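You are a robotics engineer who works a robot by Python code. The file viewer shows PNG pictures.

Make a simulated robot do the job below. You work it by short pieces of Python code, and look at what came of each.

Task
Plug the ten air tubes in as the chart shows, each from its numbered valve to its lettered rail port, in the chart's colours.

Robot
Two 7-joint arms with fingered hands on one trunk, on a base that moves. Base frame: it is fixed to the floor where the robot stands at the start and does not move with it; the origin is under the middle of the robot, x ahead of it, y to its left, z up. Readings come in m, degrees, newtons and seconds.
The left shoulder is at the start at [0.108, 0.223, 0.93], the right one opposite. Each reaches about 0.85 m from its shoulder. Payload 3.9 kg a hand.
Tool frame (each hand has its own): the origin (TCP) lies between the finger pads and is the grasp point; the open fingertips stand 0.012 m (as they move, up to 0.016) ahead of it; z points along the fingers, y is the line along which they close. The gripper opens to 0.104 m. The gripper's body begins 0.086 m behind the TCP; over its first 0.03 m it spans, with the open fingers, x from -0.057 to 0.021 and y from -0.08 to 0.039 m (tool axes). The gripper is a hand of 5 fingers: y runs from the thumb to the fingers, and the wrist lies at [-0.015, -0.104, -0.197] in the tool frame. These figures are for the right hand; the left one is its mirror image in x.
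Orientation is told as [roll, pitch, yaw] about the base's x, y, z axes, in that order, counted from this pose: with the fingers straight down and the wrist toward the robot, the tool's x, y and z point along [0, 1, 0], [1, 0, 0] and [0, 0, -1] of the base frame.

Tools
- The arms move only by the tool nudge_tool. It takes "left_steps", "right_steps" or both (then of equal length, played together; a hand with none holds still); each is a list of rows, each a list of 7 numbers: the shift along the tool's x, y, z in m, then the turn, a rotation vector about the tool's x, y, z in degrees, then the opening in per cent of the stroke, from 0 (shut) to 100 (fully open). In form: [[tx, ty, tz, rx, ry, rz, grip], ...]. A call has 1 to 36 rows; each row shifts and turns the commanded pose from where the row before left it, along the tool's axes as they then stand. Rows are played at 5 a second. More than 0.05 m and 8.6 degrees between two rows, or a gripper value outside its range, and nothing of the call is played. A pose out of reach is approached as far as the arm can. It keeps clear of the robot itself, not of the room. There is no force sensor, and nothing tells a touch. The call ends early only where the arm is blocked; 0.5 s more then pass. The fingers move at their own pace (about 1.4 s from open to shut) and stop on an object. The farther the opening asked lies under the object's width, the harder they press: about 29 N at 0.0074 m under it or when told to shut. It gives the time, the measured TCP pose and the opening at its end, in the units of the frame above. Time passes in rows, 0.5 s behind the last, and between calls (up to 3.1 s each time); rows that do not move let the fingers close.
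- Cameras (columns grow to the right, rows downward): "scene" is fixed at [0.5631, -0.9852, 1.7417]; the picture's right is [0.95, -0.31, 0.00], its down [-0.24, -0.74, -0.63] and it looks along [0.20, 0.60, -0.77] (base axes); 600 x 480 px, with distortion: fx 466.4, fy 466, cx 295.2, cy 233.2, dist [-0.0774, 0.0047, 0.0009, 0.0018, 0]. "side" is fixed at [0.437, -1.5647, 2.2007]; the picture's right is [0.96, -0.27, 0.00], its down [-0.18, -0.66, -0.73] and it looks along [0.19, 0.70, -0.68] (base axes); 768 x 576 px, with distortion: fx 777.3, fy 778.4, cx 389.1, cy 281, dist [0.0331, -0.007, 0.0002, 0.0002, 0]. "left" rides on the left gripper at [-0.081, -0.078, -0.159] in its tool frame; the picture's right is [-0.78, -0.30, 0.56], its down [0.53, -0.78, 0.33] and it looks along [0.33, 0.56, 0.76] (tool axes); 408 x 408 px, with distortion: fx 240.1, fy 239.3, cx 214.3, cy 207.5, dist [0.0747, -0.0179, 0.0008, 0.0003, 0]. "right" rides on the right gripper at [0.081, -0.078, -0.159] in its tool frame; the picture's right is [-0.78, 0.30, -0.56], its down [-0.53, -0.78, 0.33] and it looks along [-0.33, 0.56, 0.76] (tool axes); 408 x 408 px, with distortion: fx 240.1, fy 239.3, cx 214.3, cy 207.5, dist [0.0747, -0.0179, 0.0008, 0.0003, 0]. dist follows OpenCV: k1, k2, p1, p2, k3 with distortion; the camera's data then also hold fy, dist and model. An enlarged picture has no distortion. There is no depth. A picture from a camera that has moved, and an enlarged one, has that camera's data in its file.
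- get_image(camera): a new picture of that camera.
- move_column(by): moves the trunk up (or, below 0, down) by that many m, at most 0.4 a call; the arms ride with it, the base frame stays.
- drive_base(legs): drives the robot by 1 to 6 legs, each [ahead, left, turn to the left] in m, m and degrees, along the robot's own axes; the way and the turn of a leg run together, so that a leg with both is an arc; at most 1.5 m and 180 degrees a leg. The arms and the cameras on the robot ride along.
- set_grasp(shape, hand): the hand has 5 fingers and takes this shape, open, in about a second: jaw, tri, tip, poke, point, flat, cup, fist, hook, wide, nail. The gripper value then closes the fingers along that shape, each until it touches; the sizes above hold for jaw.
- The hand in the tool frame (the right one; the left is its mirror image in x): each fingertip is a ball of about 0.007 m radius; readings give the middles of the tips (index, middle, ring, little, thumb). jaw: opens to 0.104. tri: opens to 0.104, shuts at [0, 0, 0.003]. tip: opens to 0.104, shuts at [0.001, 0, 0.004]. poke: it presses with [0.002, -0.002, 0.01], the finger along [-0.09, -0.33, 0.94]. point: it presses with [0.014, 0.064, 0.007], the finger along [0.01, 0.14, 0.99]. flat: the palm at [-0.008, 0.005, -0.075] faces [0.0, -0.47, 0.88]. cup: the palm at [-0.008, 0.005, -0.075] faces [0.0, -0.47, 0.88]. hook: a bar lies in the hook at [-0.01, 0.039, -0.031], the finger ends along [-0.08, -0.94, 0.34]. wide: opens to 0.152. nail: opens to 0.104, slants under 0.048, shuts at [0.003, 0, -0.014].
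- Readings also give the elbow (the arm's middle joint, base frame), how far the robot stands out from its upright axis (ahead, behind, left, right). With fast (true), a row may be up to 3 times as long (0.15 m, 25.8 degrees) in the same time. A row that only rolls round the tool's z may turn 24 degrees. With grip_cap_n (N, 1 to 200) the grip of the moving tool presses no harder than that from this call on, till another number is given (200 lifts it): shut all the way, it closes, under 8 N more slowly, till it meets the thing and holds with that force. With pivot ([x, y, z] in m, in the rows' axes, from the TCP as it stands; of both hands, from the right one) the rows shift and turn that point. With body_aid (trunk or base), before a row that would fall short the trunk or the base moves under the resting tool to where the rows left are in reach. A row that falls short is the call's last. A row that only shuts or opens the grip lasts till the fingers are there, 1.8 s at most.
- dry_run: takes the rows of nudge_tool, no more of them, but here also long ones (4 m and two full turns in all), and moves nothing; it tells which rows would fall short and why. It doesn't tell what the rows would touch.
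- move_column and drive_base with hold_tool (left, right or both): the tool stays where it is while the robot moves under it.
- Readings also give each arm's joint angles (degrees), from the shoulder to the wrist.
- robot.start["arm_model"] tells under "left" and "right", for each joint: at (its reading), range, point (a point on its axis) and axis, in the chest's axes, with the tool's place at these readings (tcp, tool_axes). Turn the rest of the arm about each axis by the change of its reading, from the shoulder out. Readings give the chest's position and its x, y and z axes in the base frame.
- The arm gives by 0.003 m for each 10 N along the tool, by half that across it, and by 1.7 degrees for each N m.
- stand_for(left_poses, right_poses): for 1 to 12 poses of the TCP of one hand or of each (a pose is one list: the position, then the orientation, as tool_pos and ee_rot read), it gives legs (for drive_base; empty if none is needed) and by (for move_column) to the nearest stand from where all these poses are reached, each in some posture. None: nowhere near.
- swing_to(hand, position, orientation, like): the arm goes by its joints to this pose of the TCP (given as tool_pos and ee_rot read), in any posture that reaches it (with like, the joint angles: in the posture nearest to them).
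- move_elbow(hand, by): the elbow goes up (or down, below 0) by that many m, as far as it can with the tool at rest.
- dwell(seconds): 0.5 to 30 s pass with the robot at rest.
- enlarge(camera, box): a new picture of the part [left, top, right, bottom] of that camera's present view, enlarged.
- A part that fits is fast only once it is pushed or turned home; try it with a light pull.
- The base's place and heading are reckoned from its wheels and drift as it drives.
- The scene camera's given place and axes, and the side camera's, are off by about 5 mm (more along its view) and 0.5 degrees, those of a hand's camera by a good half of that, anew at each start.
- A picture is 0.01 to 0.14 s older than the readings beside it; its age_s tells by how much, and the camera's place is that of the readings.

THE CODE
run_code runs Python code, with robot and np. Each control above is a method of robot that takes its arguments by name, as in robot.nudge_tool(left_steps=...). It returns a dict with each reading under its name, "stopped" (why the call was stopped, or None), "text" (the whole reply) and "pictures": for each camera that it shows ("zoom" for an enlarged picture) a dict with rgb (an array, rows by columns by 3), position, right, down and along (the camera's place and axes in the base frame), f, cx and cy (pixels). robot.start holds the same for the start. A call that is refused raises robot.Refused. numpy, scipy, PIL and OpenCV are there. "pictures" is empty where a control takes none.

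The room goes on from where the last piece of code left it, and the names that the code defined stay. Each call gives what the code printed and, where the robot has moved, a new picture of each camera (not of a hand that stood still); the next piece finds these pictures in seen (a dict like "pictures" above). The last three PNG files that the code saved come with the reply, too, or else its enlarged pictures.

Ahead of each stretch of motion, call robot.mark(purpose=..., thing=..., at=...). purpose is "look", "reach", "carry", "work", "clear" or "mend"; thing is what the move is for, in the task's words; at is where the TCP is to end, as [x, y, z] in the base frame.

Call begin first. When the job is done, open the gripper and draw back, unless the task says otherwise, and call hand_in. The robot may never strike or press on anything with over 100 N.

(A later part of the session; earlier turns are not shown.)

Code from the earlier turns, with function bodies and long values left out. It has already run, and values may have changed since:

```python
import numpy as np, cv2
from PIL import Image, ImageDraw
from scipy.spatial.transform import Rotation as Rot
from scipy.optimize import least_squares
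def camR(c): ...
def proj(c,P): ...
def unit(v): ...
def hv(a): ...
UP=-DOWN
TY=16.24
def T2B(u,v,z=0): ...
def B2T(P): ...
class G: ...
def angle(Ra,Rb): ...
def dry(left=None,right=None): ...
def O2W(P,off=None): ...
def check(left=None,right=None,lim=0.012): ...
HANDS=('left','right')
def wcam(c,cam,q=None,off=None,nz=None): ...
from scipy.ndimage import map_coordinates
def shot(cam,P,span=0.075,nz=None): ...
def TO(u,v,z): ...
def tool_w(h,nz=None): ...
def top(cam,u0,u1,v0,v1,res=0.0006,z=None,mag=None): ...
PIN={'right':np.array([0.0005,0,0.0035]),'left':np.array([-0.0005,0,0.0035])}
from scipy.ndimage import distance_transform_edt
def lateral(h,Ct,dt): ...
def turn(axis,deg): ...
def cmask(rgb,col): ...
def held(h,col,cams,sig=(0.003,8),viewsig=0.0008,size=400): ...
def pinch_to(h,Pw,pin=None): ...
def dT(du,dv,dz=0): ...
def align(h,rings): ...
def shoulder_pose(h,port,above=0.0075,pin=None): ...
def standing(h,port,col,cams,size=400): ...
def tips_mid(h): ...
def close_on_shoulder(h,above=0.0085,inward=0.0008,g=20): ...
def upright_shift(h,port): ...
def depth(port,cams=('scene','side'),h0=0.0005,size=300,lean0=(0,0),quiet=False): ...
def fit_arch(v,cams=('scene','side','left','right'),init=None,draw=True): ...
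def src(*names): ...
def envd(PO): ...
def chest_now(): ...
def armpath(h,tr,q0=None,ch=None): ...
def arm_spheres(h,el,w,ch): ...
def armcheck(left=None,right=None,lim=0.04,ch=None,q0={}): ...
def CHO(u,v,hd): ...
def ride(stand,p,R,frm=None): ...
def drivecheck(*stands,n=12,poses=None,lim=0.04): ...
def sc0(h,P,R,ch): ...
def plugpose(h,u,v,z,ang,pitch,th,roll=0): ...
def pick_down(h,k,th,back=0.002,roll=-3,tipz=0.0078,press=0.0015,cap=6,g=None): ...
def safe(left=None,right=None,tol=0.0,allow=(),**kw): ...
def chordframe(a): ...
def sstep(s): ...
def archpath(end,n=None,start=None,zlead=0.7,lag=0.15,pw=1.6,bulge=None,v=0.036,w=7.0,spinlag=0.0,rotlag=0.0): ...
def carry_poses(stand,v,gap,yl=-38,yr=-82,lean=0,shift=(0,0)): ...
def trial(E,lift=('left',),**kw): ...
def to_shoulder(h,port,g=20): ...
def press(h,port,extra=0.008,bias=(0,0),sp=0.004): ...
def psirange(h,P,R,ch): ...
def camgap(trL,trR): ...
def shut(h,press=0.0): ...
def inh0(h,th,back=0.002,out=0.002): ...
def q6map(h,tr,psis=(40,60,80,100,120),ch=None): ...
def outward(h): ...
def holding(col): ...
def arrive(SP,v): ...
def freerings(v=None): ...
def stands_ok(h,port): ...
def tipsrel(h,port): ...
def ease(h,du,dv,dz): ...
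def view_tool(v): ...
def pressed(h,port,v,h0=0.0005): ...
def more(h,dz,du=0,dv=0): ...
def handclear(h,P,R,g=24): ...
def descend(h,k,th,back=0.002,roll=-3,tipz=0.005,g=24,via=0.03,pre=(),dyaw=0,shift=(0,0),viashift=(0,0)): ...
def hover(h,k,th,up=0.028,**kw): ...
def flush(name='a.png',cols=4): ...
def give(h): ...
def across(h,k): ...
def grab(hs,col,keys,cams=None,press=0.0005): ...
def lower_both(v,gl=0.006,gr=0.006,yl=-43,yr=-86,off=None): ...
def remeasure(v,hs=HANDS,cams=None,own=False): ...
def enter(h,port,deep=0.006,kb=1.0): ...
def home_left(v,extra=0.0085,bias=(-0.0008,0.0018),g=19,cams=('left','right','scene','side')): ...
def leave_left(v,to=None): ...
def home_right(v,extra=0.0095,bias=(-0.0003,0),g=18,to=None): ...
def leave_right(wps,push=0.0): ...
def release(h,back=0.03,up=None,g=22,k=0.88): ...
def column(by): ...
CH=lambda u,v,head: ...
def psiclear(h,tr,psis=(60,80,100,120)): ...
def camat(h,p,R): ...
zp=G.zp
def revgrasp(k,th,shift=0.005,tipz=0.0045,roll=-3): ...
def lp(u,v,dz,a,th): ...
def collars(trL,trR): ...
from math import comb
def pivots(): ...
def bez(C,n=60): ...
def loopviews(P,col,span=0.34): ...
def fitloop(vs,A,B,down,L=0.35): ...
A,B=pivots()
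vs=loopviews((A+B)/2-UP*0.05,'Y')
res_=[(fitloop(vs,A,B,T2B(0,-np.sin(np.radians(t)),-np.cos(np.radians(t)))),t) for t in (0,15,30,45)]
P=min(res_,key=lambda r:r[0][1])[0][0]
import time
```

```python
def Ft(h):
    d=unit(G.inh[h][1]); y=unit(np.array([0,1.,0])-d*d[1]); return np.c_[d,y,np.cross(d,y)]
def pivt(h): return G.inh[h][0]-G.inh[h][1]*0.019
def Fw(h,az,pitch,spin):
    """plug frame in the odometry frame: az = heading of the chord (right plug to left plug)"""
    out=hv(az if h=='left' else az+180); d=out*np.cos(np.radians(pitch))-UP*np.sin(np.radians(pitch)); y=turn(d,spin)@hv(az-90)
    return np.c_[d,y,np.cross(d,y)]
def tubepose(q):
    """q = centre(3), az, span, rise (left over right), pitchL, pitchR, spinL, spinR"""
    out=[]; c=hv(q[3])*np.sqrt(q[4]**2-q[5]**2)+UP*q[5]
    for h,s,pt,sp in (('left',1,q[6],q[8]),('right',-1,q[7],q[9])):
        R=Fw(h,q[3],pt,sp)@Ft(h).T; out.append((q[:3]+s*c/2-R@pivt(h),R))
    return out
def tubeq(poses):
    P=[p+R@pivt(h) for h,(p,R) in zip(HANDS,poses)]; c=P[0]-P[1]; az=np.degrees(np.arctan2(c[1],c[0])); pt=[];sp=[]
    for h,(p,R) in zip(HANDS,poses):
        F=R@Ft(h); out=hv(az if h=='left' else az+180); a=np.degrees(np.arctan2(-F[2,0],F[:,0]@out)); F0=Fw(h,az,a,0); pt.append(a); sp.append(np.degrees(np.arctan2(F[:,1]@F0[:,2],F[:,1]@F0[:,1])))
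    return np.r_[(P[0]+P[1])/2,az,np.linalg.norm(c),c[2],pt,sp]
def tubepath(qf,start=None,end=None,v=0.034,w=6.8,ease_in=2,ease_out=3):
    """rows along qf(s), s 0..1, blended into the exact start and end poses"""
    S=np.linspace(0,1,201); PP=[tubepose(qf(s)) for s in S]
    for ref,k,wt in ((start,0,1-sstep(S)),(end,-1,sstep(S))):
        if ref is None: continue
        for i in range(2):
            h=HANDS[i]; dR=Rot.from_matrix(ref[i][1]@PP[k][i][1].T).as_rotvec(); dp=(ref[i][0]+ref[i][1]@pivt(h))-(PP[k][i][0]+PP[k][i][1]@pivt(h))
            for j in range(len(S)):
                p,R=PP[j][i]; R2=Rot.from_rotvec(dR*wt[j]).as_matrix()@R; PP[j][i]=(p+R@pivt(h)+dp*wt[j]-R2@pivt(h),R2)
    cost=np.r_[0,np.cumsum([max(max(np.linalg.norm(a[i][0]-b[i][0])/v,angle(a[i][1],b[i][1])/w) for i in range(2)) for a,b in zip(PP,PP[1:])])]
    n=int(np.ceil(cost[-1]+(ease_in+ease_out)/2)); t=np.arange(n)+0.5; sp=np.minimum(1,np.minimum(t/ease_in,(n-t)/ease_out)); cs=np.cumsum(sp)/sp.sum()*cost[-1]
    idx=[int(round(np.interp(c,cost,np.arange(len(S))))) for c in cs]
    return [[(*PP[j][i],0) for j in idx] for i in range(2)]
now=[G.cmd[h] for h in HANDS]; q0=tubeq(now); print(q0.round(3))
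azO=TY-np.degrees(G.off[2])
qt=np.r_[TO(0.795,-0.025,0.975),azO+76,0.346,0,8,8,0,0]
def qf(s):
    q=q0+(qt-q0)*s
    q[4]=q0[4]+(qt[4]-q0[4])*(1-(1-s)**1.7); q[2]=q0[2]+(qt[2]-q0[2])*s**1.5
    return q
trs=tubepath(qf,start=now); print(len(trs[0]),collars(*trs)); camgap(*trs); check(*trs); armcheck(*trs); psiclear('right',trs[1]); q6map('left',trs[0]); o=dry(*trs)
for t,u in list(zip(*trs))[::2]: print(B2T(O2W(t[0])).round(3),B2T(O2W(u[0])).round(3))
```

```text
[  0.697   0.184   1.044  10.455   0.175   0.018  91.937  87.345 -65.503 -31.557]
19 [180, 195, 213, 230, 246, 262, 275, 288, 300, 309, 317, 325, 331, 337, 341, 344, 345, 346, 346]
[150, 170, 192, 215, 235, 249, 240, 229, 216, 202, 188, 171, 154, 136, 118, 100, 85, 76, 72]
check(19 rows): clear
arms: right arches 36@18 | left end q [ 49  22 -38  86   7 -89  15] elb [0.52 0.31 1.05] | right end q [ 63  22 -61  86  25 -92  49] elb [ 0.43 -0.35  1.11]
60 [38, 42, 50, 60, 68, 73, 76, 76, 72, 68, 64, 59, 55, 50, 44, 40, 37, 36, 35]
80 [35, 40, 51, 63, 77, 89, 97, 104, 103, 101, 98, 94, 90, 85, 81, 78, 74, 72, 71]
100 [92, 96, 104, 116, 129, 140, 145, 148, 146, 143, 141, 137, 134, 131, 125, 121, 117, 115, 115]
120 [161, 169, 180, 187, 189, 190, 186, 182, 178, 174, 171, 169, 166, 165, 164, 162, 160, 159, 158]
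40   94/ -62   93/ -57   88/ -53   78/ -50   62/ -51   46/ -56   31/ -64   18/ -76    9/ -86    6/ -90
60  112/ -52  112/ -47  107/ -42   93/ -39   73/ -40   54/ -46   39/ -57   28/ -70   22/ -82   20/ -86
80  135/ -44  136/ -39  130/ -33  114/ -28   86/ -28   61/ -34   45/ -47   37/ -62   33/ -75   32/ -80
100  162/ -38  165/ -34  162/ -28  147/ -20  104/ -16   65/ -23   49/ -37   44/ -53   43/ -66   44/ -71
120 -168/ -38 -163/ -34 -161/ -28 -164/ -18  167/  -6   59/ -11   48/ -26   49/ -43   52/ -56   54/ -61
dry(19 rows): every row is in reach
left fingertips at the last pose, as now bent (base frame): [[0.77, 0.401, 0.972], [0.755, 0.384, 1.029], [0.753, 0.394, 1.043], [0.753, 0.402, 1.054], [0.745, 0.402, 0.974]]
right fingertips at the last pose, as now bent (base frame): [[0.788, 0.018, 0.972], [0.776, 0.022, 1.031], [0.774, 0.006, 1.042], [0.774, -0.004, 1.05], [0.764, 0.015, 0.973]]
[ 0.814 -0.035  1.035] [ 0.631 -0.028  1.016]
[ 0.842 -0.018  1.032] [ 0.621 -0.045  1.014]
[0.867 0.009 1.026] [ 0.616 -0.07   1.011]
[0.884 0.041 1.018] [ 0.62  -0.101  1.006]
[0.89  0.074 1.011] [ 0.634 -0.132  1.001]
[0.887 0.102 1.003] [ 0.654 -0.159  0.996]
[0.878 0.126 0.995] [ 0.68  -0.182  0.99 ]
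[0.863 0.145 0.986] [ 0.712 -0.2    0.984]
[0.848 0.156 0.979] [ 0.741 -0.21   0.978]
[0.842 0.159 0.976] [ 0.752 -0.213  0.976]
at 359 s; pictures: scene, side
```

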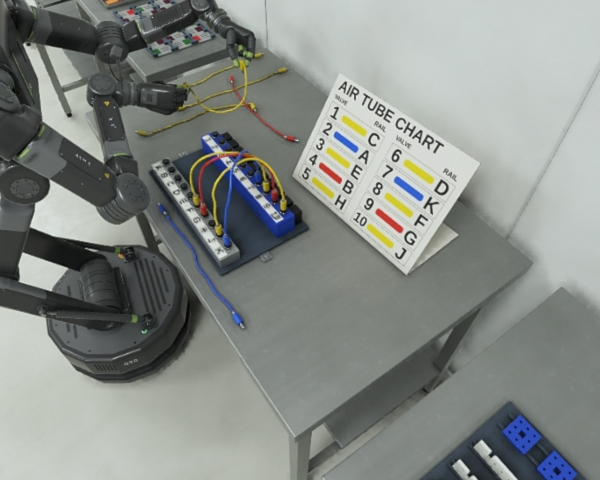

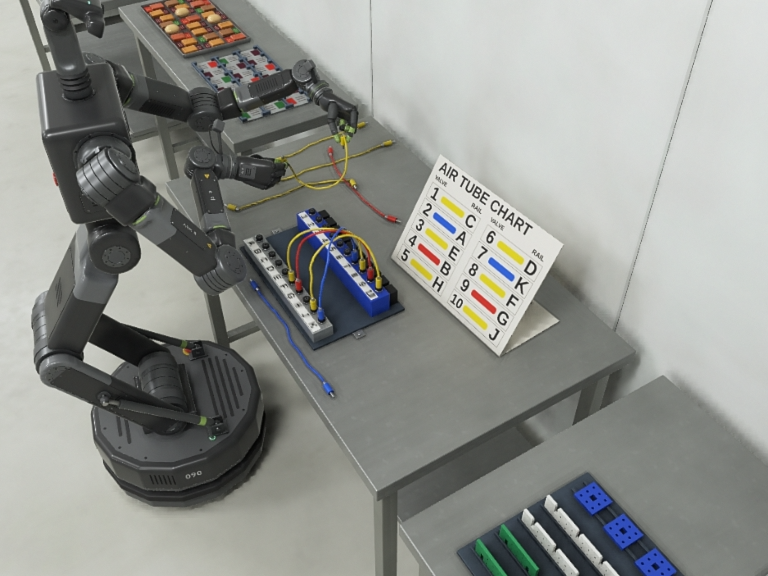

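```python
qt[4]=0.345; trs=tubepath(qf,start=now)
robot.mark(purpose='mend',thing='yellow air tube hanging kinked at its plugs',at=[float(x) for x in O2W(trs[0][-1][0])])
safe(*trs); G.ims=[]; print(holding('Y')); flush('a.png',3)
A,B=pivots(); print('span',np.linalg.norm(A-B))
G.ims=[]
for cam in ('scene','side'):
    c=shot(cam,(A+B)/2,span=0.36); im=c['rgb'].copy(); uv=proj(wcam(c,cam),[A,B]); cv2.line(im,tuple(int(x) for x in uv[0]),tuple(int(x) for x in uv[1]),(255,0,255),1)
    G.ims.append(cv2.resize(im,(900,int(900*im.shape[0]/im.shape[1])),interpolation=cv2.INTER_CUBIC))
flush('b.png',2)
```

```text
check(19 rows): clear
arms: right arches 36@18 | left end q [ 49  22 -38  86   7 -89  15] elb [0.52 0.31 1.05] | right end q [ 63  21 -61  86  25 -92  49] elb [ 0.43 -0.35  1.11]
left T [0.8403 0.1722 0.9746] err mm [ 1.1  1.2 -1.5] deg 0.39 open 0.0079 q [ 50  25 -42  87  10 -89  18] elb [0.52 0.33 1.06]
right T [ 0.7531 -0.2018  0.9757] err mm [ 0.9 -1.3 -0.2] deg 0.21 open 0.0063 q [ 66  23 -66  86  29 -91  53] elb [ 0.44 -0.35  1.12]
left in hand [-4.6 -1.9  0.5] theta 66.7 side -8.6 dirT [0.115 0.992 0.057] sd [1.2 1.9 1.5 2.3 2.7] shift [[-0.1, 0.2], [0.0, 0.0], [0.0, 0.0]] [146, 0, 0]
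  plug against the tips: outward -0.9, along -5.0, across -0.2 mm
right in hand [ 0.9 -3.6  6.4] theta 66.9 side -1.0 dirT [-0.275 -0.943 -0.186] sd [0.5 0.7 0.7 1.1 1.1] shift [[0.2, -0.1], [-0.3, -0.1], [-0.1, -0.0]] [168, 67, 70]
  plug against the tips: outward 3.1, along -0.1, across -0.8 mm
True
span 0.34307293301575137
at 363 s; pictures: scene, right, left, side, a.png, b.png
```

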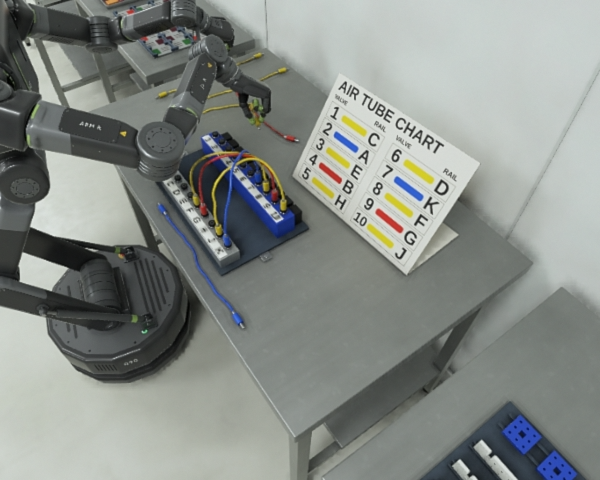

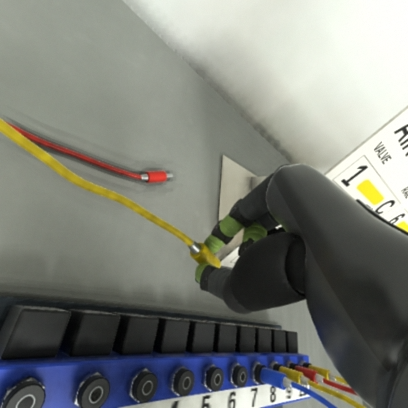

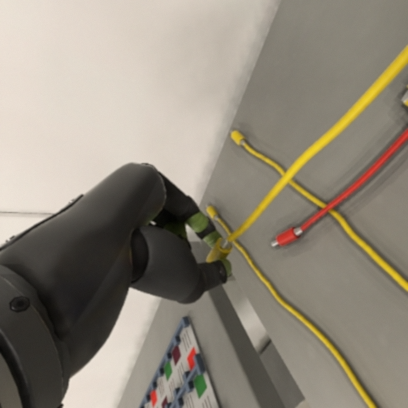

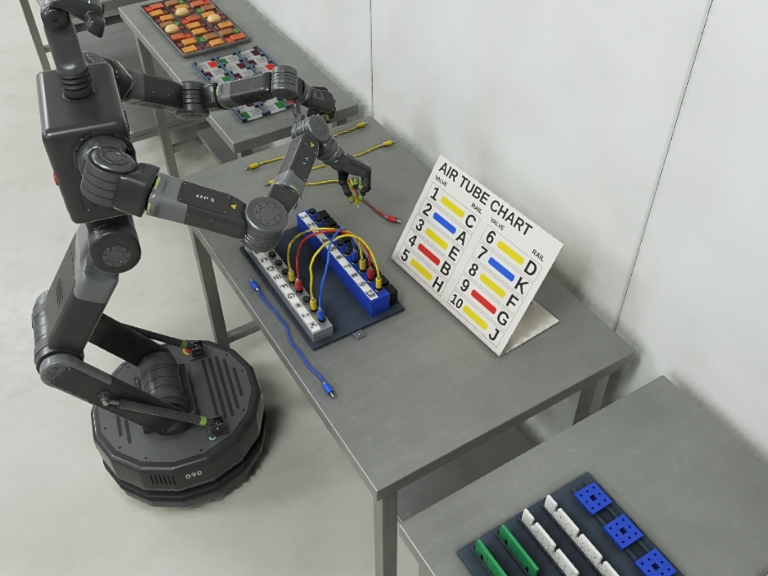

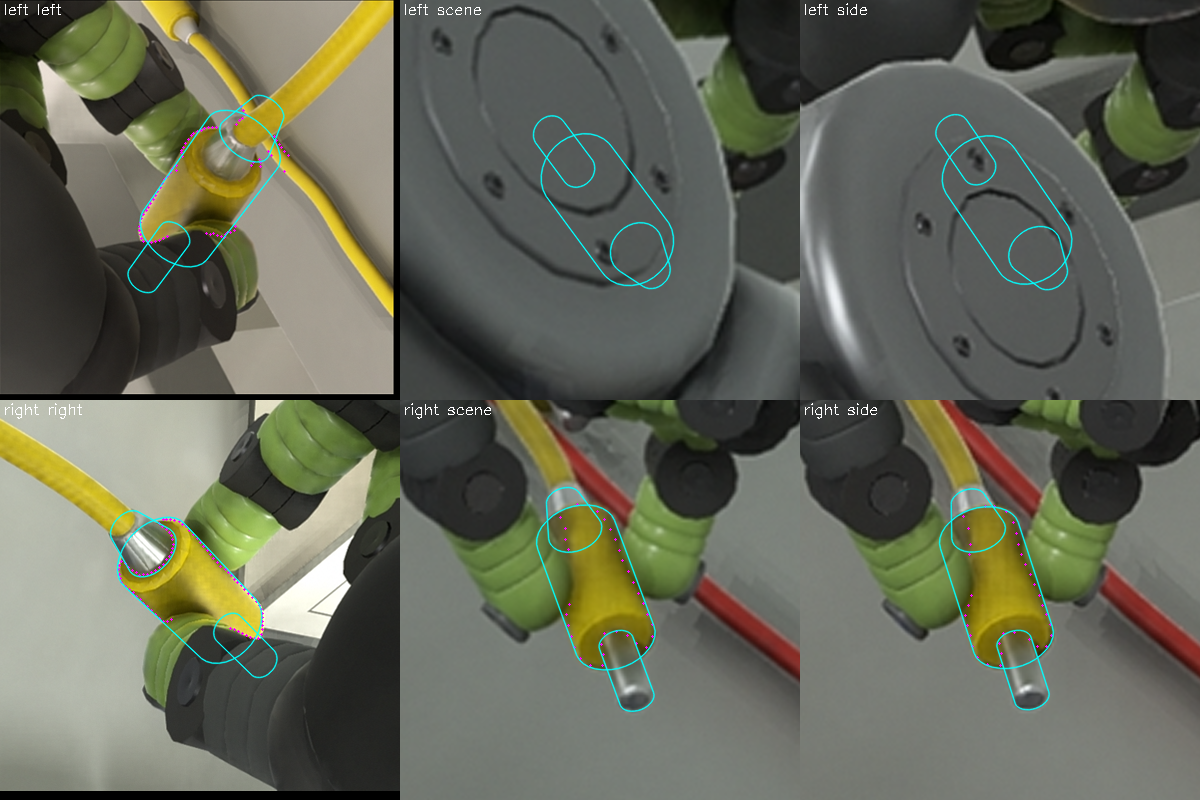

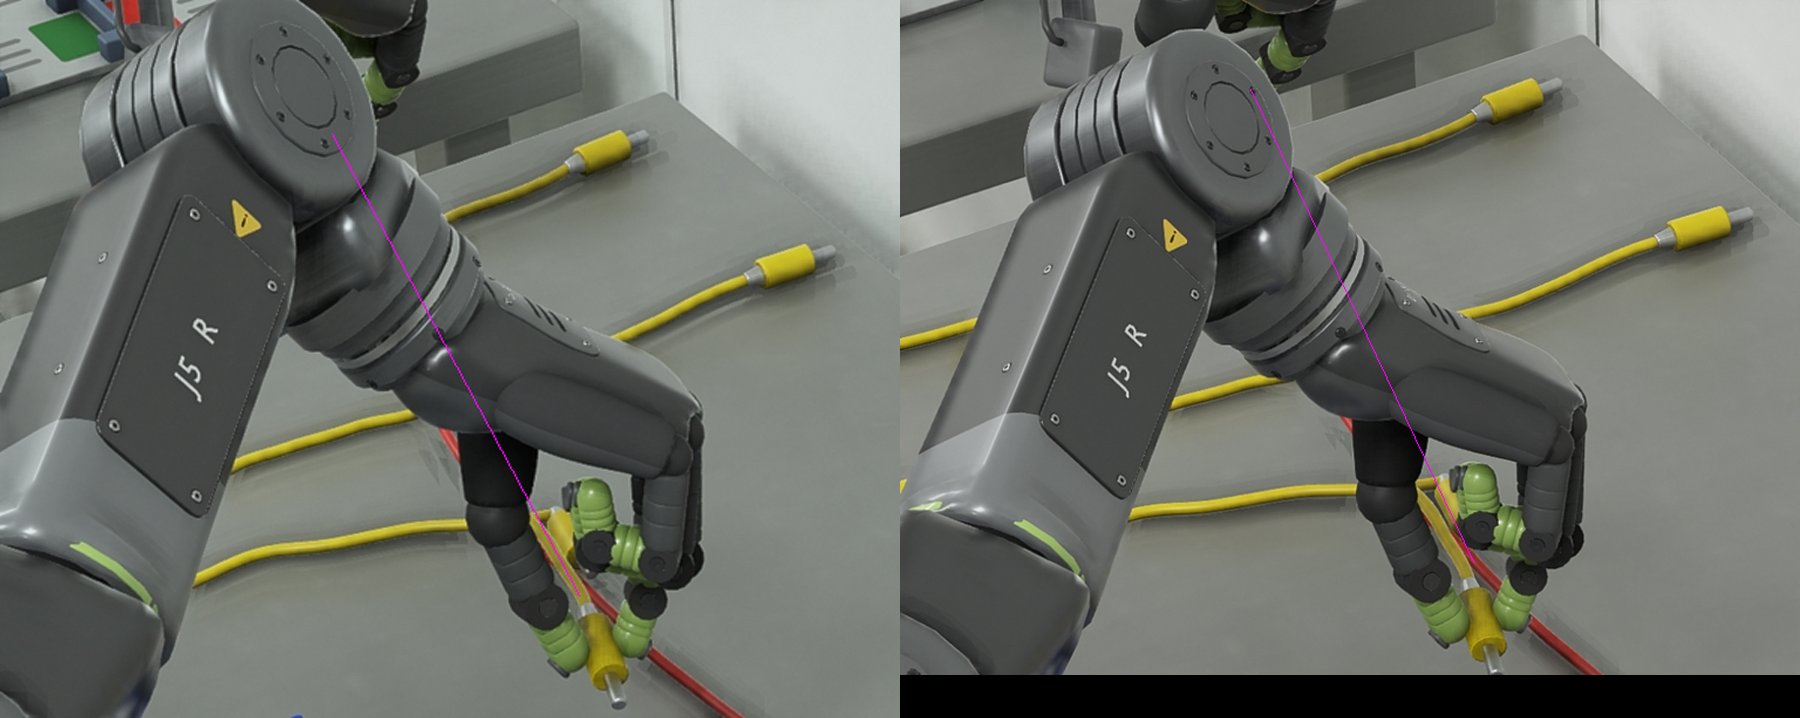

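```python
G.inh['left']=(np.array([-0.0001,-0.0006,0.004]),unit(np.array([0.8221,-0.0157,0.5692])))
A,B=pivots(); print('span',np.linalg.norm(A-B))
G.ims=[]
for cam in HANDS:
    c=robot.get_image(camera=cam)['pictures'][cam]; cw=wcam(c,cam); im=cv2.resize(c['rgb'],None,fx=2.2,fy=2.2,interpolation=cv2.INTER_CUBIC)
    t=np.linspace(0,1,80)[:,None]
    for sag,col in ((0,(255,0,255)),(0.02,(0,255,255)),(0.04,(0,0,255))):
        P=A+(B-A)*t-UP*sag*np.sin(np.pi*t); q=(P-cw['position'])@camR(cw).T; k=(q[:,2]>0.03)&(np.hypot(q[:,0],q[:,1])<1.3*q[:,2])
        for uv in proj(cw,P[k]): cv2.circle(im,(int((uv[0]+0.5)*2.2),int((uv[1]+0.5)*2.2)),2,col,-1)
    G.ims.append(im)
flush('a.png',2)
```

```text
span 0.3486222128980303
at 363 s; pictures: a.png
```

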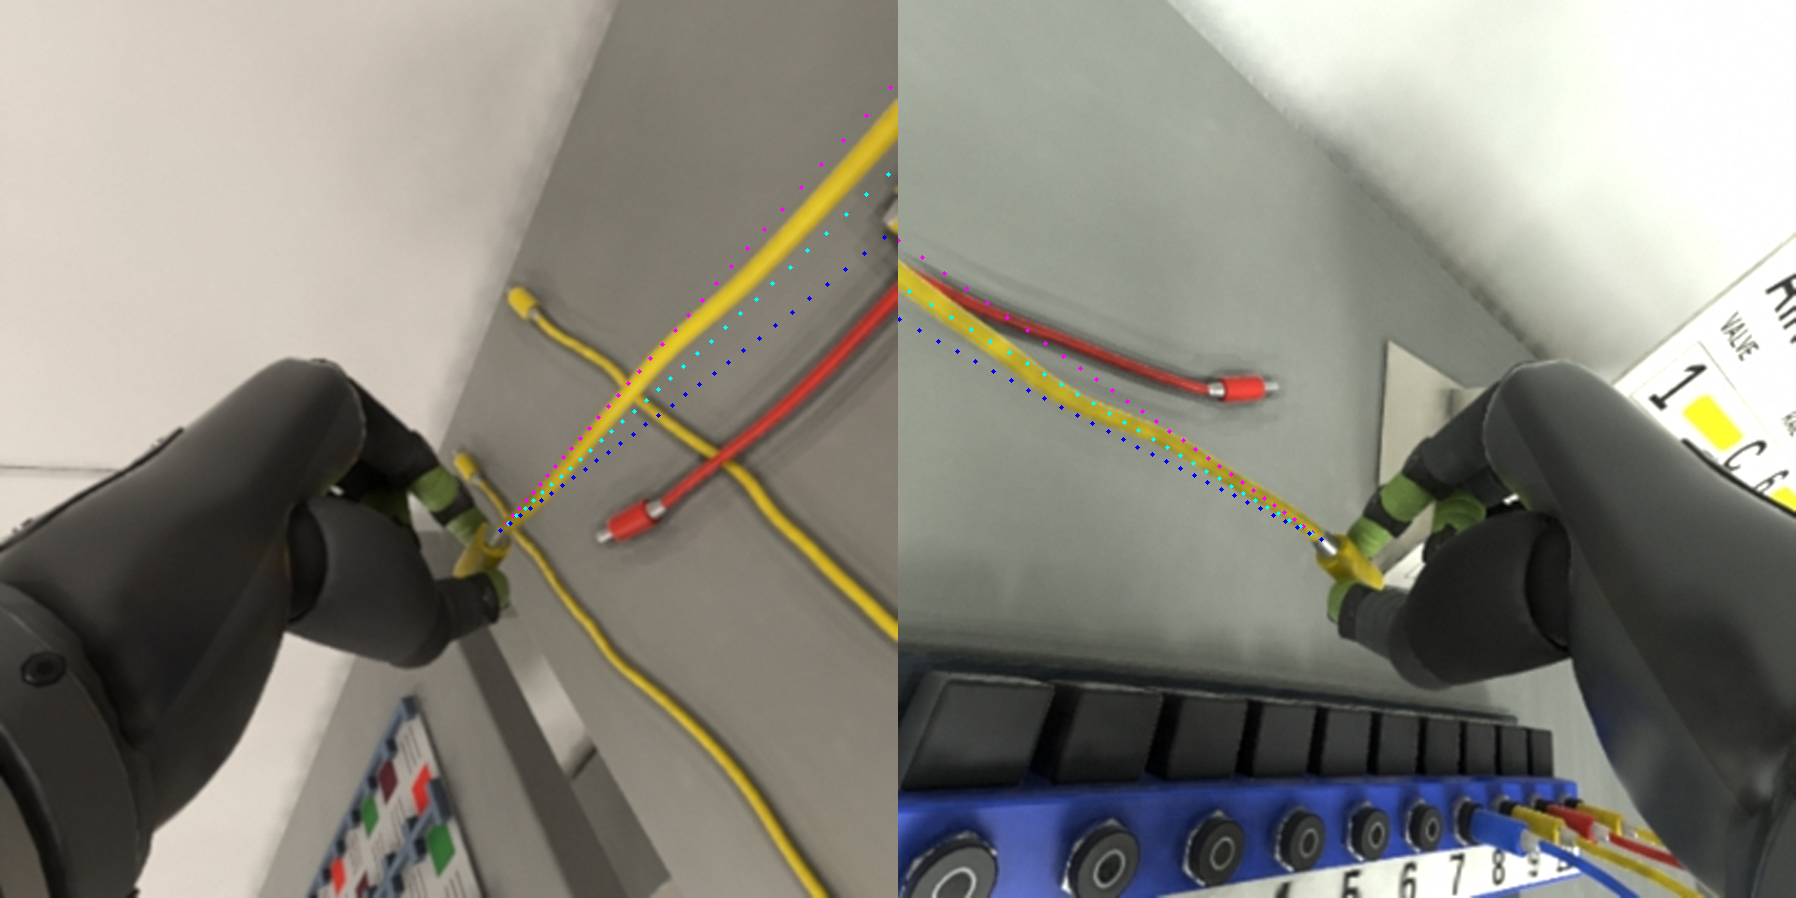

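```python
def sagpic(sags=(0.02,0,-0.02)):
    A,B=pivots(); print('span %.4f'%np.linalg.norm(A-B)); G.ims=[]
    for cam in HANDS:
        c=robot.get_image(camera=cam)['pictures'][cam]; cw=wcam(c,cam); im=cv2.resize(c['rgb'],None,fx=2.2,fy=2.2,interpolation=cv2.INTER_CUBIC); t=np.linspace(0,1,80)[:,None]
        for sag,col in zip(sags,((0,255,255),(255,0,255),(0,255,0))):
            P=A+(B-A)*t-UP*sag*np.sin(np.pi*t); q=(P-cw['position'])@camR(cw).T; k=(q[:,2]>0.03)&(np.hypot(q[:,0],q[:,1])<1.3*q[:,2])
            for uv in proj(cw,P[k]): cv2.circle(im,(int((uv[0]+0.5)*2.2),int((uv[1]+0.5)*2.2)),2,col,-1)
        G.ims.append(im)
    flush('a.png',2)
    for cam in ('scene','side'):
        c=shot(cam,(A+B)/2,span=0.36); im=c['rgb'].copy(); uv=proj(wcam(c,cam),[A,B]); cv2.line(im,tuple(int(x) for x in uv[0]),tuple(int(x) for x in uv[1]),(255,0,255),1)
        G.ims.append(cv2.resize(im,(900,int(900*im.shape[0]/im.shape[1])),interpolation=cv2.INTER_CUBIC))
    flush('b.png',2)
now=[G.cmd[h] for h in HANDS]; q0=tubeq(now); print(q0.round(3))
q1=q0.copy(); q1[6:8]=36; q1[2]+=0.012
trs=tubepath(lambda s:q0+(q1-q0)*s,start=now,ease_in=1,ease_out=2); print(len(trs[0]),collars(*trs))
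robot.mark(purpose='mend',thing='yellow air tube hanging kinked at its plugs',at=[float(x) for x in O2W(trs[0][-1][0])])
safe(*trs); sagpic()
```

```text
[ 0.766  0.209  0.974 92.844  0.346  0.002  8.001 10.95   0.026  0.104]
6 [346, 346, 346, 346, 346, 346]
check(6 rows): clear
arms: clear | left end q [ 46  28 -26  85  33 -81  18] elb [0.51 0.34 1.05] | right end q [ 60  34 -59  92  43 -69  56] elb [ 0.39 -0.41  1.11]
left T [0.8398 0.1692 0.9809] err mm [ 1.5 -0.3  1.1] deg 0.39 open 0.0067 q [ 46  28 -26  86  33 -81  18] elb [0.5  0.35 1.05]
right T [ 0.7544 -0.2008  0.9798] err mm [ 1.1 -0.7 -0.2] deg 0.30 open 0.0063 q [ 57  33 -55  92  41 -71  55] elb [ 0.39 -0.39  1.1 ]
span 0.3465
at 365 s; pictures: scene, right, left, side, a.png, b.png
```

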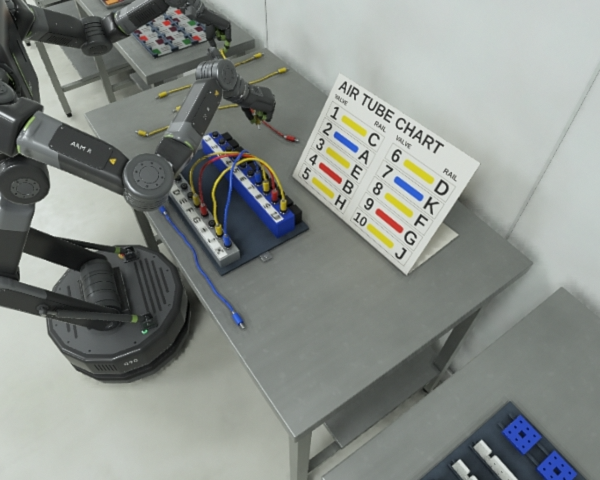

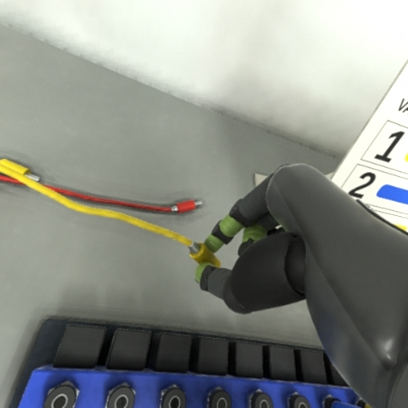

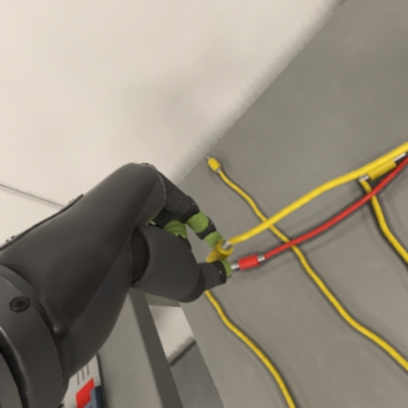

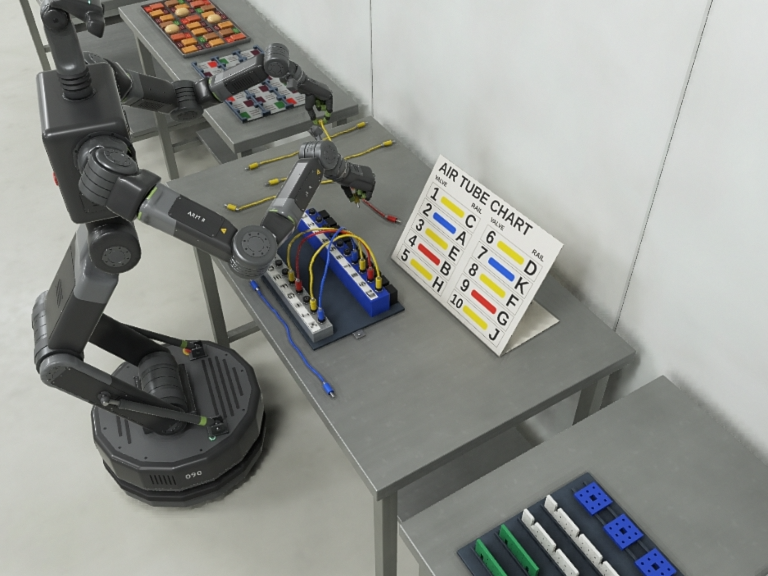

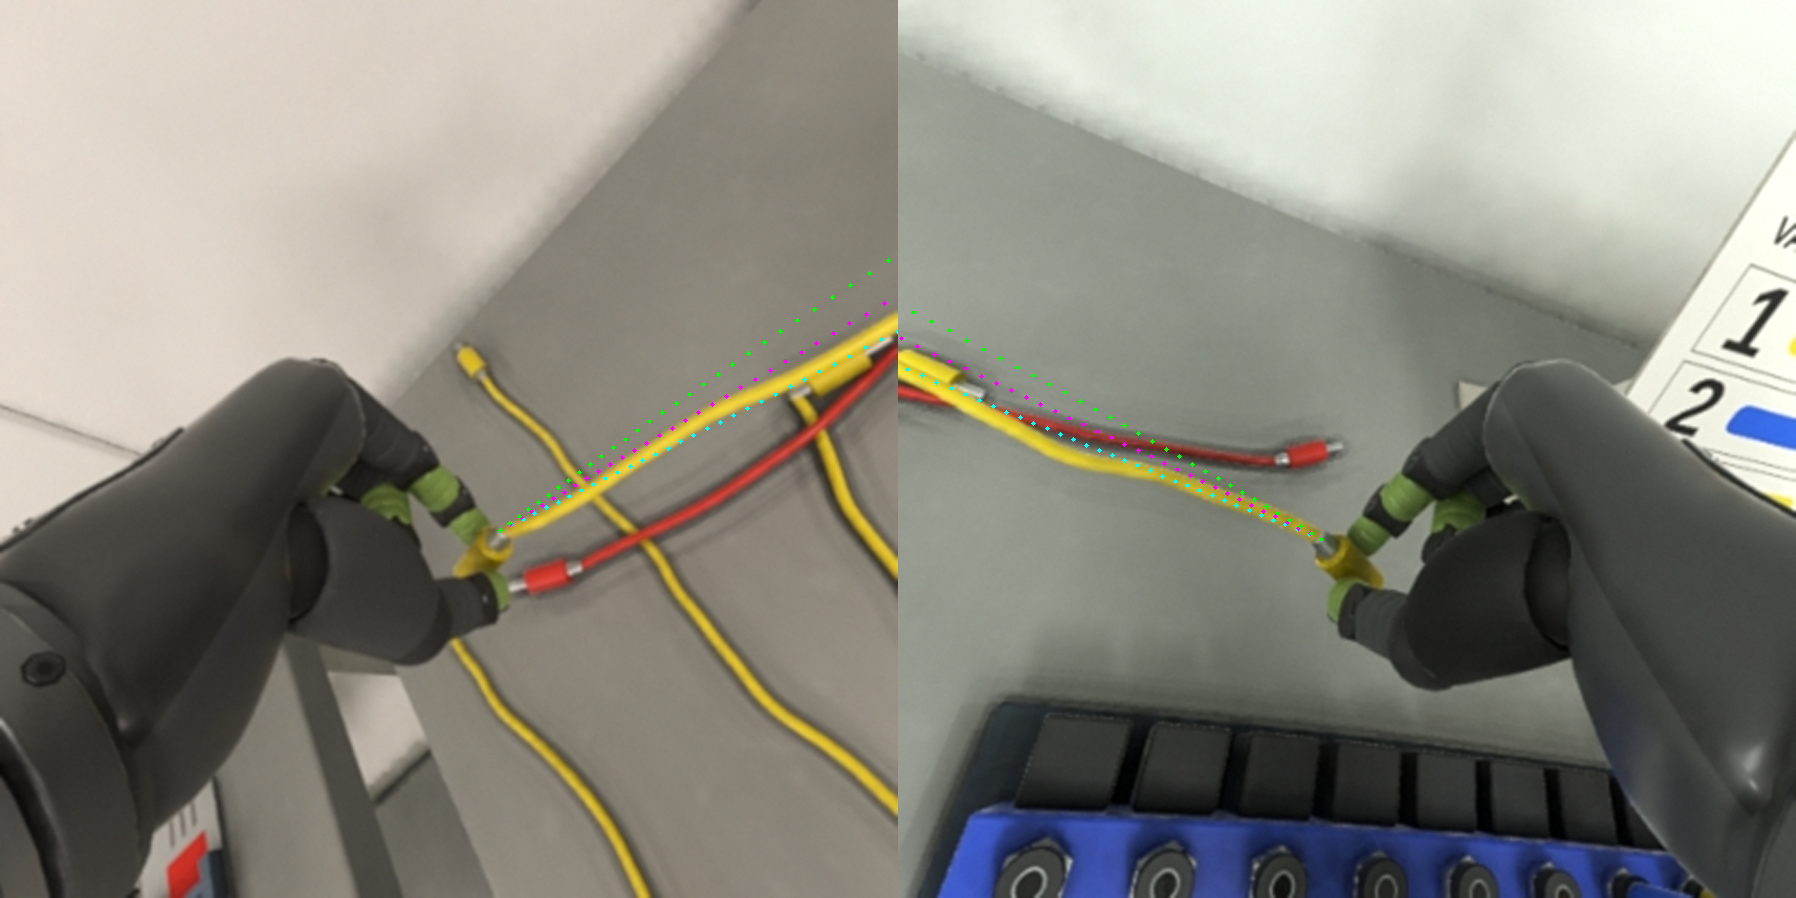

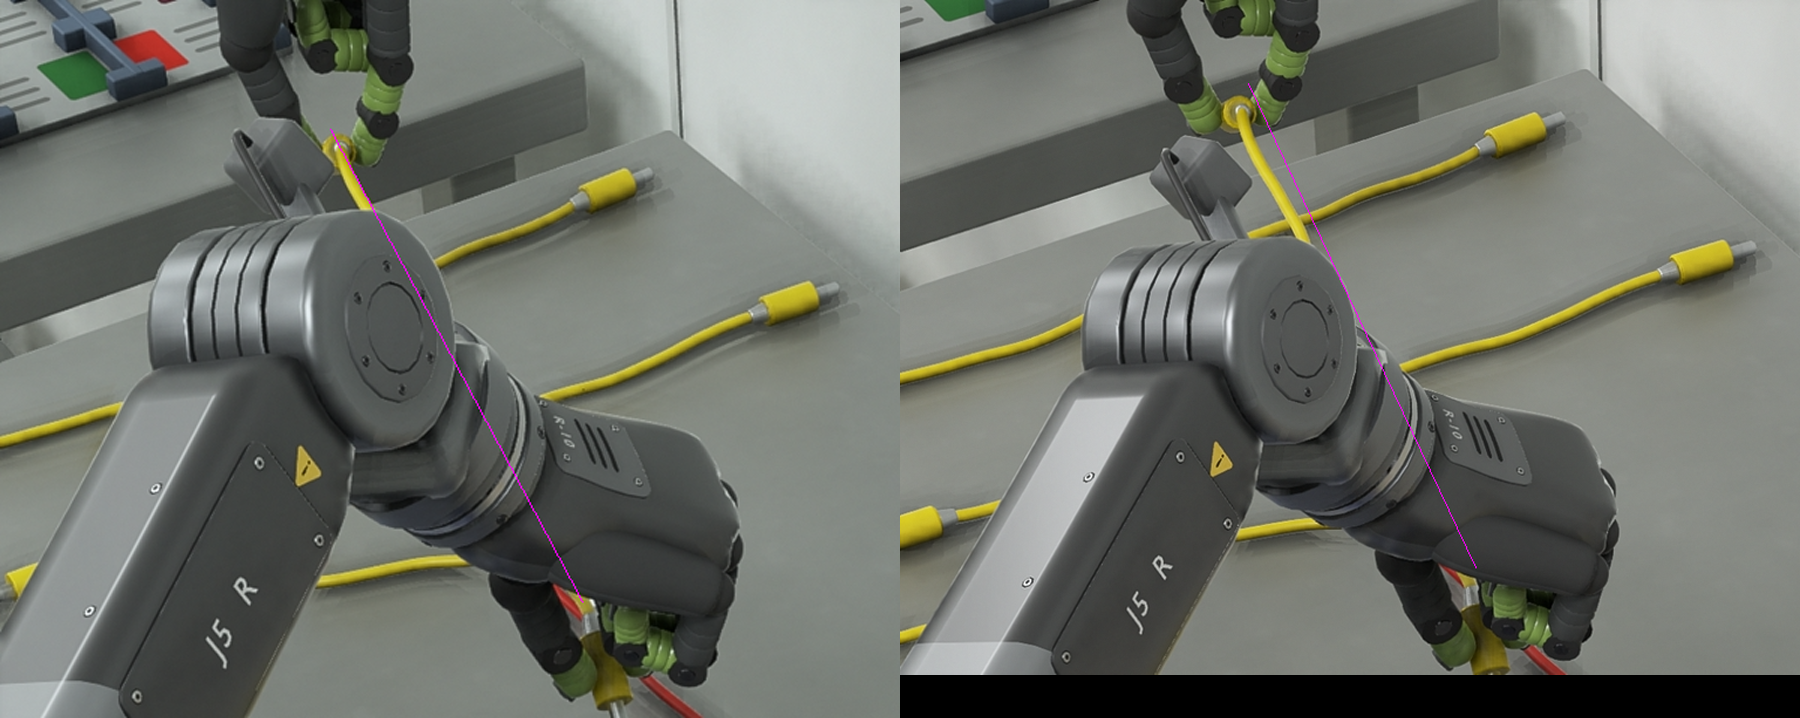

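```python
print([ (k,type(v).__name__) for k,v in vars(G).items()])
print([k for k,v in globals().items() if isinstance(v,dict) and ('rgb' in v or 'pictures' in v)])
print({k:(v.shape if hasattr(v,'shape') else type(v)) for k,v in G.arch.items()})
for k,v in G.arch.items():
    print(k,np.array([B2T(q) for q in np.array(v)[::max(1,len(v)//10)]]).round(3).tolist())
```

```text
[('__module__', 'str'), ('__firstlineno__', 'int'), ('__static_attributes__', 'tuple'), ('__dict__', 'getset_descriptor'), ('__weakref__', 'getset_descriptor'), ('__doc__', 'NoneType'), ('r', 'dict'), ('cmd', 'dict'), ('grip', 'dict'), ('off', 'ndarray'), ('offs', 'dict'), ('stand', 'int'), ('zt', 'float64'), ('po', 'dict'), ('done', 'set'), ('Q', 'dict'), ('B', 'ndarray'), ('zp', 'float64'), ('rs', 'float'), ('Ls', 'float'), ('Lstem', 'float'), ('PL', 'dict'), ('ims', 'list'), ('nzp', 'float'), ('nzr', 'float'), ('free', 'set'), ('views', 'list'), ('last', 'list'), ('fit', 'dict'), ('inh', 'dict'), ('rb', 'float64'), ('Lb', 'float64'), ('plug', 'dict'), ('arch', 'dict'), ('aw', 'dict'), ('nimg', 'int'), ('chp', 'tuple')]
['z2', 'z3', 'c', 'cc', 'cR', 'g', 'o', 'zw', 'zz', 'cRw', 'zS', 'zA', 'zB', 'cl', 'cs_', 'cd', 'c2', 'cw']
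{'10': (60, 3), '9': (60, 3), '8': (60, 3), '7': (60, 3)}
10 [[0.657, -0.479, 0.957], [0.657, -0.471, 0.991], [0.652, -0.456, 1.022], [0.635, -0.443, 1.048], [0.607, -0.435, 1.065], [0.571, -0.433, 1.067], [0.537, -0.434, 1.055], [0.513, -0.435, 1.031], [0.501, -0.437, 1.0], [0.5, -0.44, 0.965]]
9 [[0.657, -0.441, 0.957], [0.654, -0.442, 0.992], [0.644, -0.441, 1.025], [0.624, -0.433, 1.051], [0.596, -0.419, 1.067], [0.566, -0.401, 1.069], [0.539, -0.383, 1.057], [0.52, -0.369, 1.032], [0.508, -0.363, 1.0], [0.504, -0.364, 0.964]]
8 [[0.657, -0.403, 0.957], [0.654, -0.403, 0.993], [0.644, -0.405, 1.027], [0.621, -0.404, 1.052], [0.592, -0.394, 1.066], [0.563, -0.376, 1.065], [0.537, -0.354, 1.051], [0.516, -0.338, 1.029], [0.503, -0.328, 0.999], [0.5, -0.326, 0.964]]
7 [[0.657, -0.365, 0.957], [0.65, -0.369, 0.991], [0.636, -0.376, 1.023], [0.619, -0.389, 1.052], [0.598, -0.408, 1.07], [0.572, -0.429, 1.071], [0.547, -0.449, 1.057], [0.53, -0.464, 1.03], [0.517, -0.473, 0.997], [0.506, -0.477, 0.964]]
at 365 s; pictures: none, as the robot has not moved
```

```python
import itertools
def scan(poses,us,vs,hds,topn=12):
    out=[]
    for u,v,hd in itertools.product(us,vs,hds):
        if np.hypot(u-0.454,v-0.253)<0.335: continue
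        ch=CH(u,v,hd); s=[]
        for h,alts in poses:
            s.append(max(sc0(h,*a,ch) for a in alts))
            if s[-1]<0: break
        if min(s)>0: out.append((round(float(min(s)),2),u,v,hd,[round(float(x),2) for x in s]))
    out.sort(reverse=True); print(len(out))
    for o in out[:topn]: print(o)
    return out
t0=time.time()
Rn=[plugpose('right',0.642,0.220,zp,-176,0,66)]; Lf=[plugpose('left',1.024,0.245,zp,3.5,0,th) for th in (55,)]
us=np.round(np.arange(0.0,0.31,0.04),2).tolist(); vs=np.round(np.arange(-0.1,0.8,0.08),2).tolist(); hds=list(range(-80,41,10))
print('both'); o=scan([('left',Lf),('right',Rn)],us,vs,hds); print(time.time()-t0)
print('right near'); o1=scan([('right',Rn)],us,vs,hds,25)
print('left far'); o2=scan([('left',Lf)],us,vs,hds,25)
```

```text
both
0
0.1149146556854248
right near
218
(3.25, 0.12, 0.78, 30, [3.25])
(3.21, 0.12, 0.78, 40, [3.21])
(3.2, 0.08, 0.7, 40, [3.2])
(3.0, 0.16, 0.78, 30, [3.0])
(2.98, 0.12, 0.7, 40, [2.98])
(2.96, 0.16, 0.78, 40, [2.96])
(2.9, 0.04, 0.62, 40, [2.9])
(2.81, 0.2, 0.78, 30, [2.81])
(2.78, 0.08, 0.78, 40, [2.78])
(2.78, 0.08, 0.7, 30, [2.78])
(2.78, 0.04, 0.7, 40, [2.78])
(2.77, 0.2, 0.78, 40, [2.77])
(2.75, 0.16, 0.7, 40, [2.75])
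(2.72, 0.0, 0.54, 40, [2.72])
(2.71, 0.12, 0.78, 20, [2.71])
(2.69, 0.24, 0.78, 30, [2.69])
(2.59, 0.08, 0.62, 40, [2.59])
(2.58, 0.2, 0.7, 40, [2.58])
(2.55, 0.28, 0.78, 30, [2.55])
(2.55, 0.24, 0.78, 40, [2.55])
(2.54, 0.16, 0.78, 20, [2.54])
(2.5, 0.12, 0.7, 30, [2.5])
(2.47, 0.04, 0.62, 30, [2.47])
(2.46, 0.24, 0.7, 40, [2.46])
(2.43, 0.08, 0.7, 20, [2.43])
left far
47
(4.42, 0.28, 0.54, -80, [4.42])
(3.97, 0.28, 0.54, -70, [3.97])
(3.77, 0.24, 0.54, -80, [3.77])
(3.59, 0.28, 0.62, -80, [3.59])
(3.21, 0.28, 0.54, -60, [3.21])
(3.15, 0.24, 0.54, -70, [3.15])
(2.85, 0.24, -0.02, -60, [2.85])
(2.85, 0.2, 0.54, -80, [2.85])
(2.81, 0.28, 0.62, -70, [2.81])
(2.74, 0.24, -0.02, -50, [2.74])
(2.72, 0.24, 0.62, -80, [2.72])
(2.61, 0.28, -0.1, -50, [2.61])
(2.54, 0.16, 0.46, -80, [2.54])
(2.53, 0.28, -0.1, -60, [2.53])
(2.51, 0.24, -0.02, -70, [2.51])
(2.37, 0.28, -0.1, -40, [2.37])
(2.3, 0.24, -0.02, -40, [2.3])
(2.18, 0.24, 0.54, -60, [2.18])
(2.11, 0.28, -0.1, -70, [2.11])
(2.09, 0.28, 0.7, -80, [2.09])
(2.09, 0.24, -0.02, -80, [2.09])
(2.08, 0.28, 0.54, -50, [2.08])
(2.03, 0.2, 0.54, -70, [2.03])
(1.82, 0.16, 0.46, -70, [1.82])
(1.76, 0.12, 0.3, -80, [1.76])
at 365 s; pictures: none, as the robot has not moved
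```

```python
def smap(poses,hd,us,vs):
    print('hd',hd,'v:',' '.join('%5.2f'%v for v in vs))
    for u in us:
        row=[]
        for v in vs:
            if np.hypot(u-0.454,v-0.253)<0.33 or u>0.24: row.append('  leg'); continue
            ch=CH(u,v,hd); s=min(psirange(h,*a,ch)[0] for h,a in poses); row.append('%5.1f'%s if s>0 else '    .')
        print('   u %5.2f '%u,' '.join(row))
vs=[-0.06,0.02,0.1,0.18,0.26,0.34,0.42,0.5]
print('right at Y1n')
for hd in (-20,-10,0,10,20): smap([('right',plugpose('right',0.642,0.220,zp,-176,0,66))],hd,[-0.04,0.02,0.08,0.14,0.2],vs)
```

```text
right at Y1n
hd -20 v: -0.06  0.02  0.10  0.18  0.26  0.34  0.42  0.50
   u -0.04      .     .     .     .     .     .     .     .
   u  0.02      .     .     .     .     .     .     .     .
   u  0.08      .     .     .     .     .     .     .     .
   u  0.14      .     .     .   leg   leg   leg     .     .
   u  0.20      .     .   leg   leg   leg   leg   leg   1.1
hd -10 v: -0.06  0.02  0.10  0.18  0.26  0.34  0.42  0.50
   u -0.04      .     .     .     .     .     .     .     .
   u  0.02      .     .     .     .     .     .     .     .
   u  0.08      .     .     .     .     .     .     .     .
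   u  0.14      .     .     .   leg   leg   leg     .   1.0
   u  0.20      .     .   leg   leg   leg   leg   leg   1.2
hd 0 v: -0.06  0.02  0.10  0.18  0.26  0.34  0.42  0.50
   u -0.04      .     .     .     .     .     .     .     .
   u  0.02      .     .     .     .     .     .     .     .
   u  0.08      .     .     .     .     .     .     .     .
   u  0.14      .     .     .   leg   leg   leg   1.1   1.3
   u  0.20      .     .   leg   leg   leg   leg   leg   1.2
hd 10 v: -0.06  0.02  0.10  0.18  0.26  0.34  0.42  0.50
   u -0.04      .     .     .     .     .     .     .     .
   u  0.02      .     .     .     .     .     .     .     .
   u  0.08      .     .     .     .     .     .   1.1   1.3
   u  0.14      .     .     .   leg   leg   leg   1.2   1.2
   u  0.20      .     .   leg   leg   leg   leg   leg   1.3
hd 20 v: -0.06  0.02  0.10  0.18  0.26  0.34  0.42  0.50
   u -0.04      .     .     .     .     .     .     .     .
   u  0.02      .     .     .     .     .     .     .   0.6
   u  0.08      .     .     .     .     .   1.0   1.2   1.3
   u  0.14      .     .     .   leg   leg   leg   1.2   1.3
   u  0.20      .     .   leg   leg   leg   leg   leg   1.1
at 365 s; pictures: none, as the robot has not moved
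```

```python
for du,dv in ((-0.2,0.0),(-0.2,-0.1)):
    n=np.array([0.642+du,0.22+dv]); dirn=unit(np.array([1.024,0.245])+[du*0.95,0]-n); f=n+dirn*0.383; a=np.degrees(np.arctan2(dirn[1],dirn[0])); print('near',n,'far',f.round(3),round(a))
    for hd in (-40,-30,-20,-10,0): smap([('right',plugpose('right',n[0],n[1],zp+0.02,a-180,15,66)),('left',plugpose('left',f[0],f[1],zp,a*0.7,0,56))],hd,[-0.04,0.02,0.08,0.14],vs)
```

```text
near [0.442 0.22 ] far [0.824 0.244] 4
hd -40 v: -0.06  0.02  0.10  0.18  0.26  0.34  0.42  0.50
   u -0.04      .     .     .     .     .     .     .     .
   u  0.02      .     .     .     .     .     .     .     .
   u  0.08      .     .     .     .     .     .   0.6   1.1
   u  0.14      .     .     .   leg   leg   leg   0.9   1.4
hd -30 v: -0.06  0.02  0.10  0.18  0.26  0.34  0.42  0.50
   u -0.04      .     .     .     .     .     .     .     .
   u  0.02      .     .     .     .     .     .     .     .
   u  0.08      .     .     .     .     .   0.4   1.1     .
   u  0.14      .     .     .   leg   leg   leg   1.2   1.4
hd -20 v: -0.06  0.02  0.10  0.18  0.26  0.34  0.42  0.50
   u -0.04      .     .     .     .     .     .     .     .
   u  0.02      .     .     .     .     .     .     .     .
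   u  0.08      .     .     .     .   0.3   0.8     .     .
   u  0.14      .     .     .   leg   leg   leg   0.8     .
hd -10 v: -0.06  0.02  0.10  0.18  0.26  0.34  0.42  0.50
   u -0.04      .     .     .     .     .     .     .     .
   u  0.02      .     .     .     .     .     .     .     .
   u  0.08      .     .     .   0.1     .     .     .     .
   u  0.14      .     .     .   leg   leg   leg     .     .
hd 0 v: -0.06  0.02  0.10  0.18  0.26  0.34  0.42  0.50
   u -0.04      .     .     .     .     .     .     .     .
   u  0.02      .     .     .     .     .     .     .     .
   u  0.08      .     .     .     .     .     .     .     .
   u  0.14      .     .     .   leg   leg   leg     .     .
near [0.442 0.12 ] far [0.807 0.236] 18
hd -40 v: -0.06  0.02  0.10  0.18  0.26  0.34  0.42  0.50
   u -0.04      .     .     .     .     .     .     .     .
   u  0.02      .     .     .     .     .   0.5   1.0     .
   u  0.08      .     .     .     .   0.3   1.0   1.5   1.8
   u  0.14      .     .     .   leg   leg   leg   1.7   1.9
hd -30 v: -0.06  0.02  0.10  0.18  0.26  0.34  0.42  0.50
   u -0.04      .     .     .     .     .     .     .     .
   u  0.02      .     .     .     .   0.5   1.1     .     .
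   u  0.08      .     .     .   0.1   0.8   1.4   1.7     .
   u  0.14      .     .     .   leg   leg   leg   1.6   1.7
hd -20 v: -0.06  0.02  0.10  0.18  0.26  0.34  0.42  0.50
   u -0.04      .     .     .     .     .     .     .     .
   u  0.02      .     .     .   0.4     .     .     .     .
   u  0.08      .     .     .   0.6   1.2   1.5     .     .
   u  0.14      .     .     .   leg   leg   leg   1.4     .
hd -10 v: -0.06  0.02  0.10  0.18  0.26  0.34  0.42  0.50
   u -0.04      .     .     .     .     .     .     .     .
   u  0.02      .     .     .     .     .     .     .     .
   u  0.08      .     .   0.3   1.0   1.2     .     .     .
   u  0.14      .     .   0.4   leg   leg   leg   0.5     .
hd 0 v: -0.06  0.02  0.10  0.18  0.26  0.34  0.42  0.50
   u -0.04      .     .     .     .     .     .     .     .
   u  0.02      .     .     .     .     .     .     .     .
   u  0.08      .     .     .     .     .     .     .     .
   u  0.14      .   0.1   0.2   leg   leg   leg     .     .
at 365 s; pictures: none, as the robot has not moved
```

```python
G.ims=[top('left',0.66,1.08,-0.05,0.30,res=0.0005),top('right',0.66,1.08,-0.30,0.05,res=0.0005)]; flush('a.png',2)
Image.fromarray(top('scene',0.45,1.08,-0.30,0.30,res=0.0007)).save('b.png')
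print('right at Y1f')
vs=[-0.1,-0.06,-0.02,0.02,0.06,0.42,0.5,0.58]
for hd in (10,20,30,40,50,60): smap([('right',plugpose('right',1.024,0.245,zp,3.5,0,63))],hd,[0.14,0.17,0.2,0.23],vs)
```

```text
right at Y1f
hd 10 v: -0.10 -0.06 -0.02  0.02  0.06  0.42  0.50  0.58
   u  0.14      .     .     .     .     .     .     .     .
   u  0.17      .     .     .     .     .   leg     .     .
   u  0.20      .     .     .     .   leg   leg     .     .
   u  0.23      .     .     .   leg   leg   leg     .     .
hd 20 v: -0.10 -0.06 -0.02  0.02  0.06  0.42  0.50  0.58
   u  0.14      .     .     .     .     .     .     .     .
   u  0.17      .     .     .     .     .   leg     .     .
   u  0.20      .     .     .     .   leg   leg     .     .
   u  0.23      .     .     .   leg   leg   leg     .     .
hd 30 v: -0.10 -0.06 -0.02  0.02  0.06  0.42  0.50  0.58
   u  0.14      .     .     .     .     .     .     .     .
   u  0.17      .     .     .     .     .   leg     .     .
   u  0.20      .     .     .     .   leg   leg     .     .
   u  0.23      .     .     .   leg   leg   leg     .     .
hd 40 v: -0.10 -0.06 -0.02  0.02  0.06  0.42  0.50  0.58
   u  0.14      .     .     .     .     .     .     .     .
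   u  0.17      .     .     .     .     .   leg     .     .
   u  0.20      .     .     .     .   leg   leg     .     .
   u  0.23      .     .     .   leg   leg   leg     .     .
hd 50 v: -0.10 -0.06 -0.02  0.02  0.06  0.42  0.50  0.58
   u  0.14      .     .     .     .     .     .     .     .
   u  0.17      .     .     .     .     .   leg     .     .
   u  0.20      .     .     .     .   leg   leg     .     .
   u  0.23      .     .     .   leg   leg   leg   1.0     .
hd 60 v: -0.10 -0.06 -0.02  0.02  0.06  0.42  0.50  0.58
   u  0.14      .     .     .     .     .     .     .     .
   u  0.17      .     .     .     .     .   leg     .     .
   u  0.20      .     .     .   0.6   leg   leg     .     .
   u  0.23      .     .   1.4   leg   leg   leg   1.4     .
at 365 s; pictures: a.png, b.png
```

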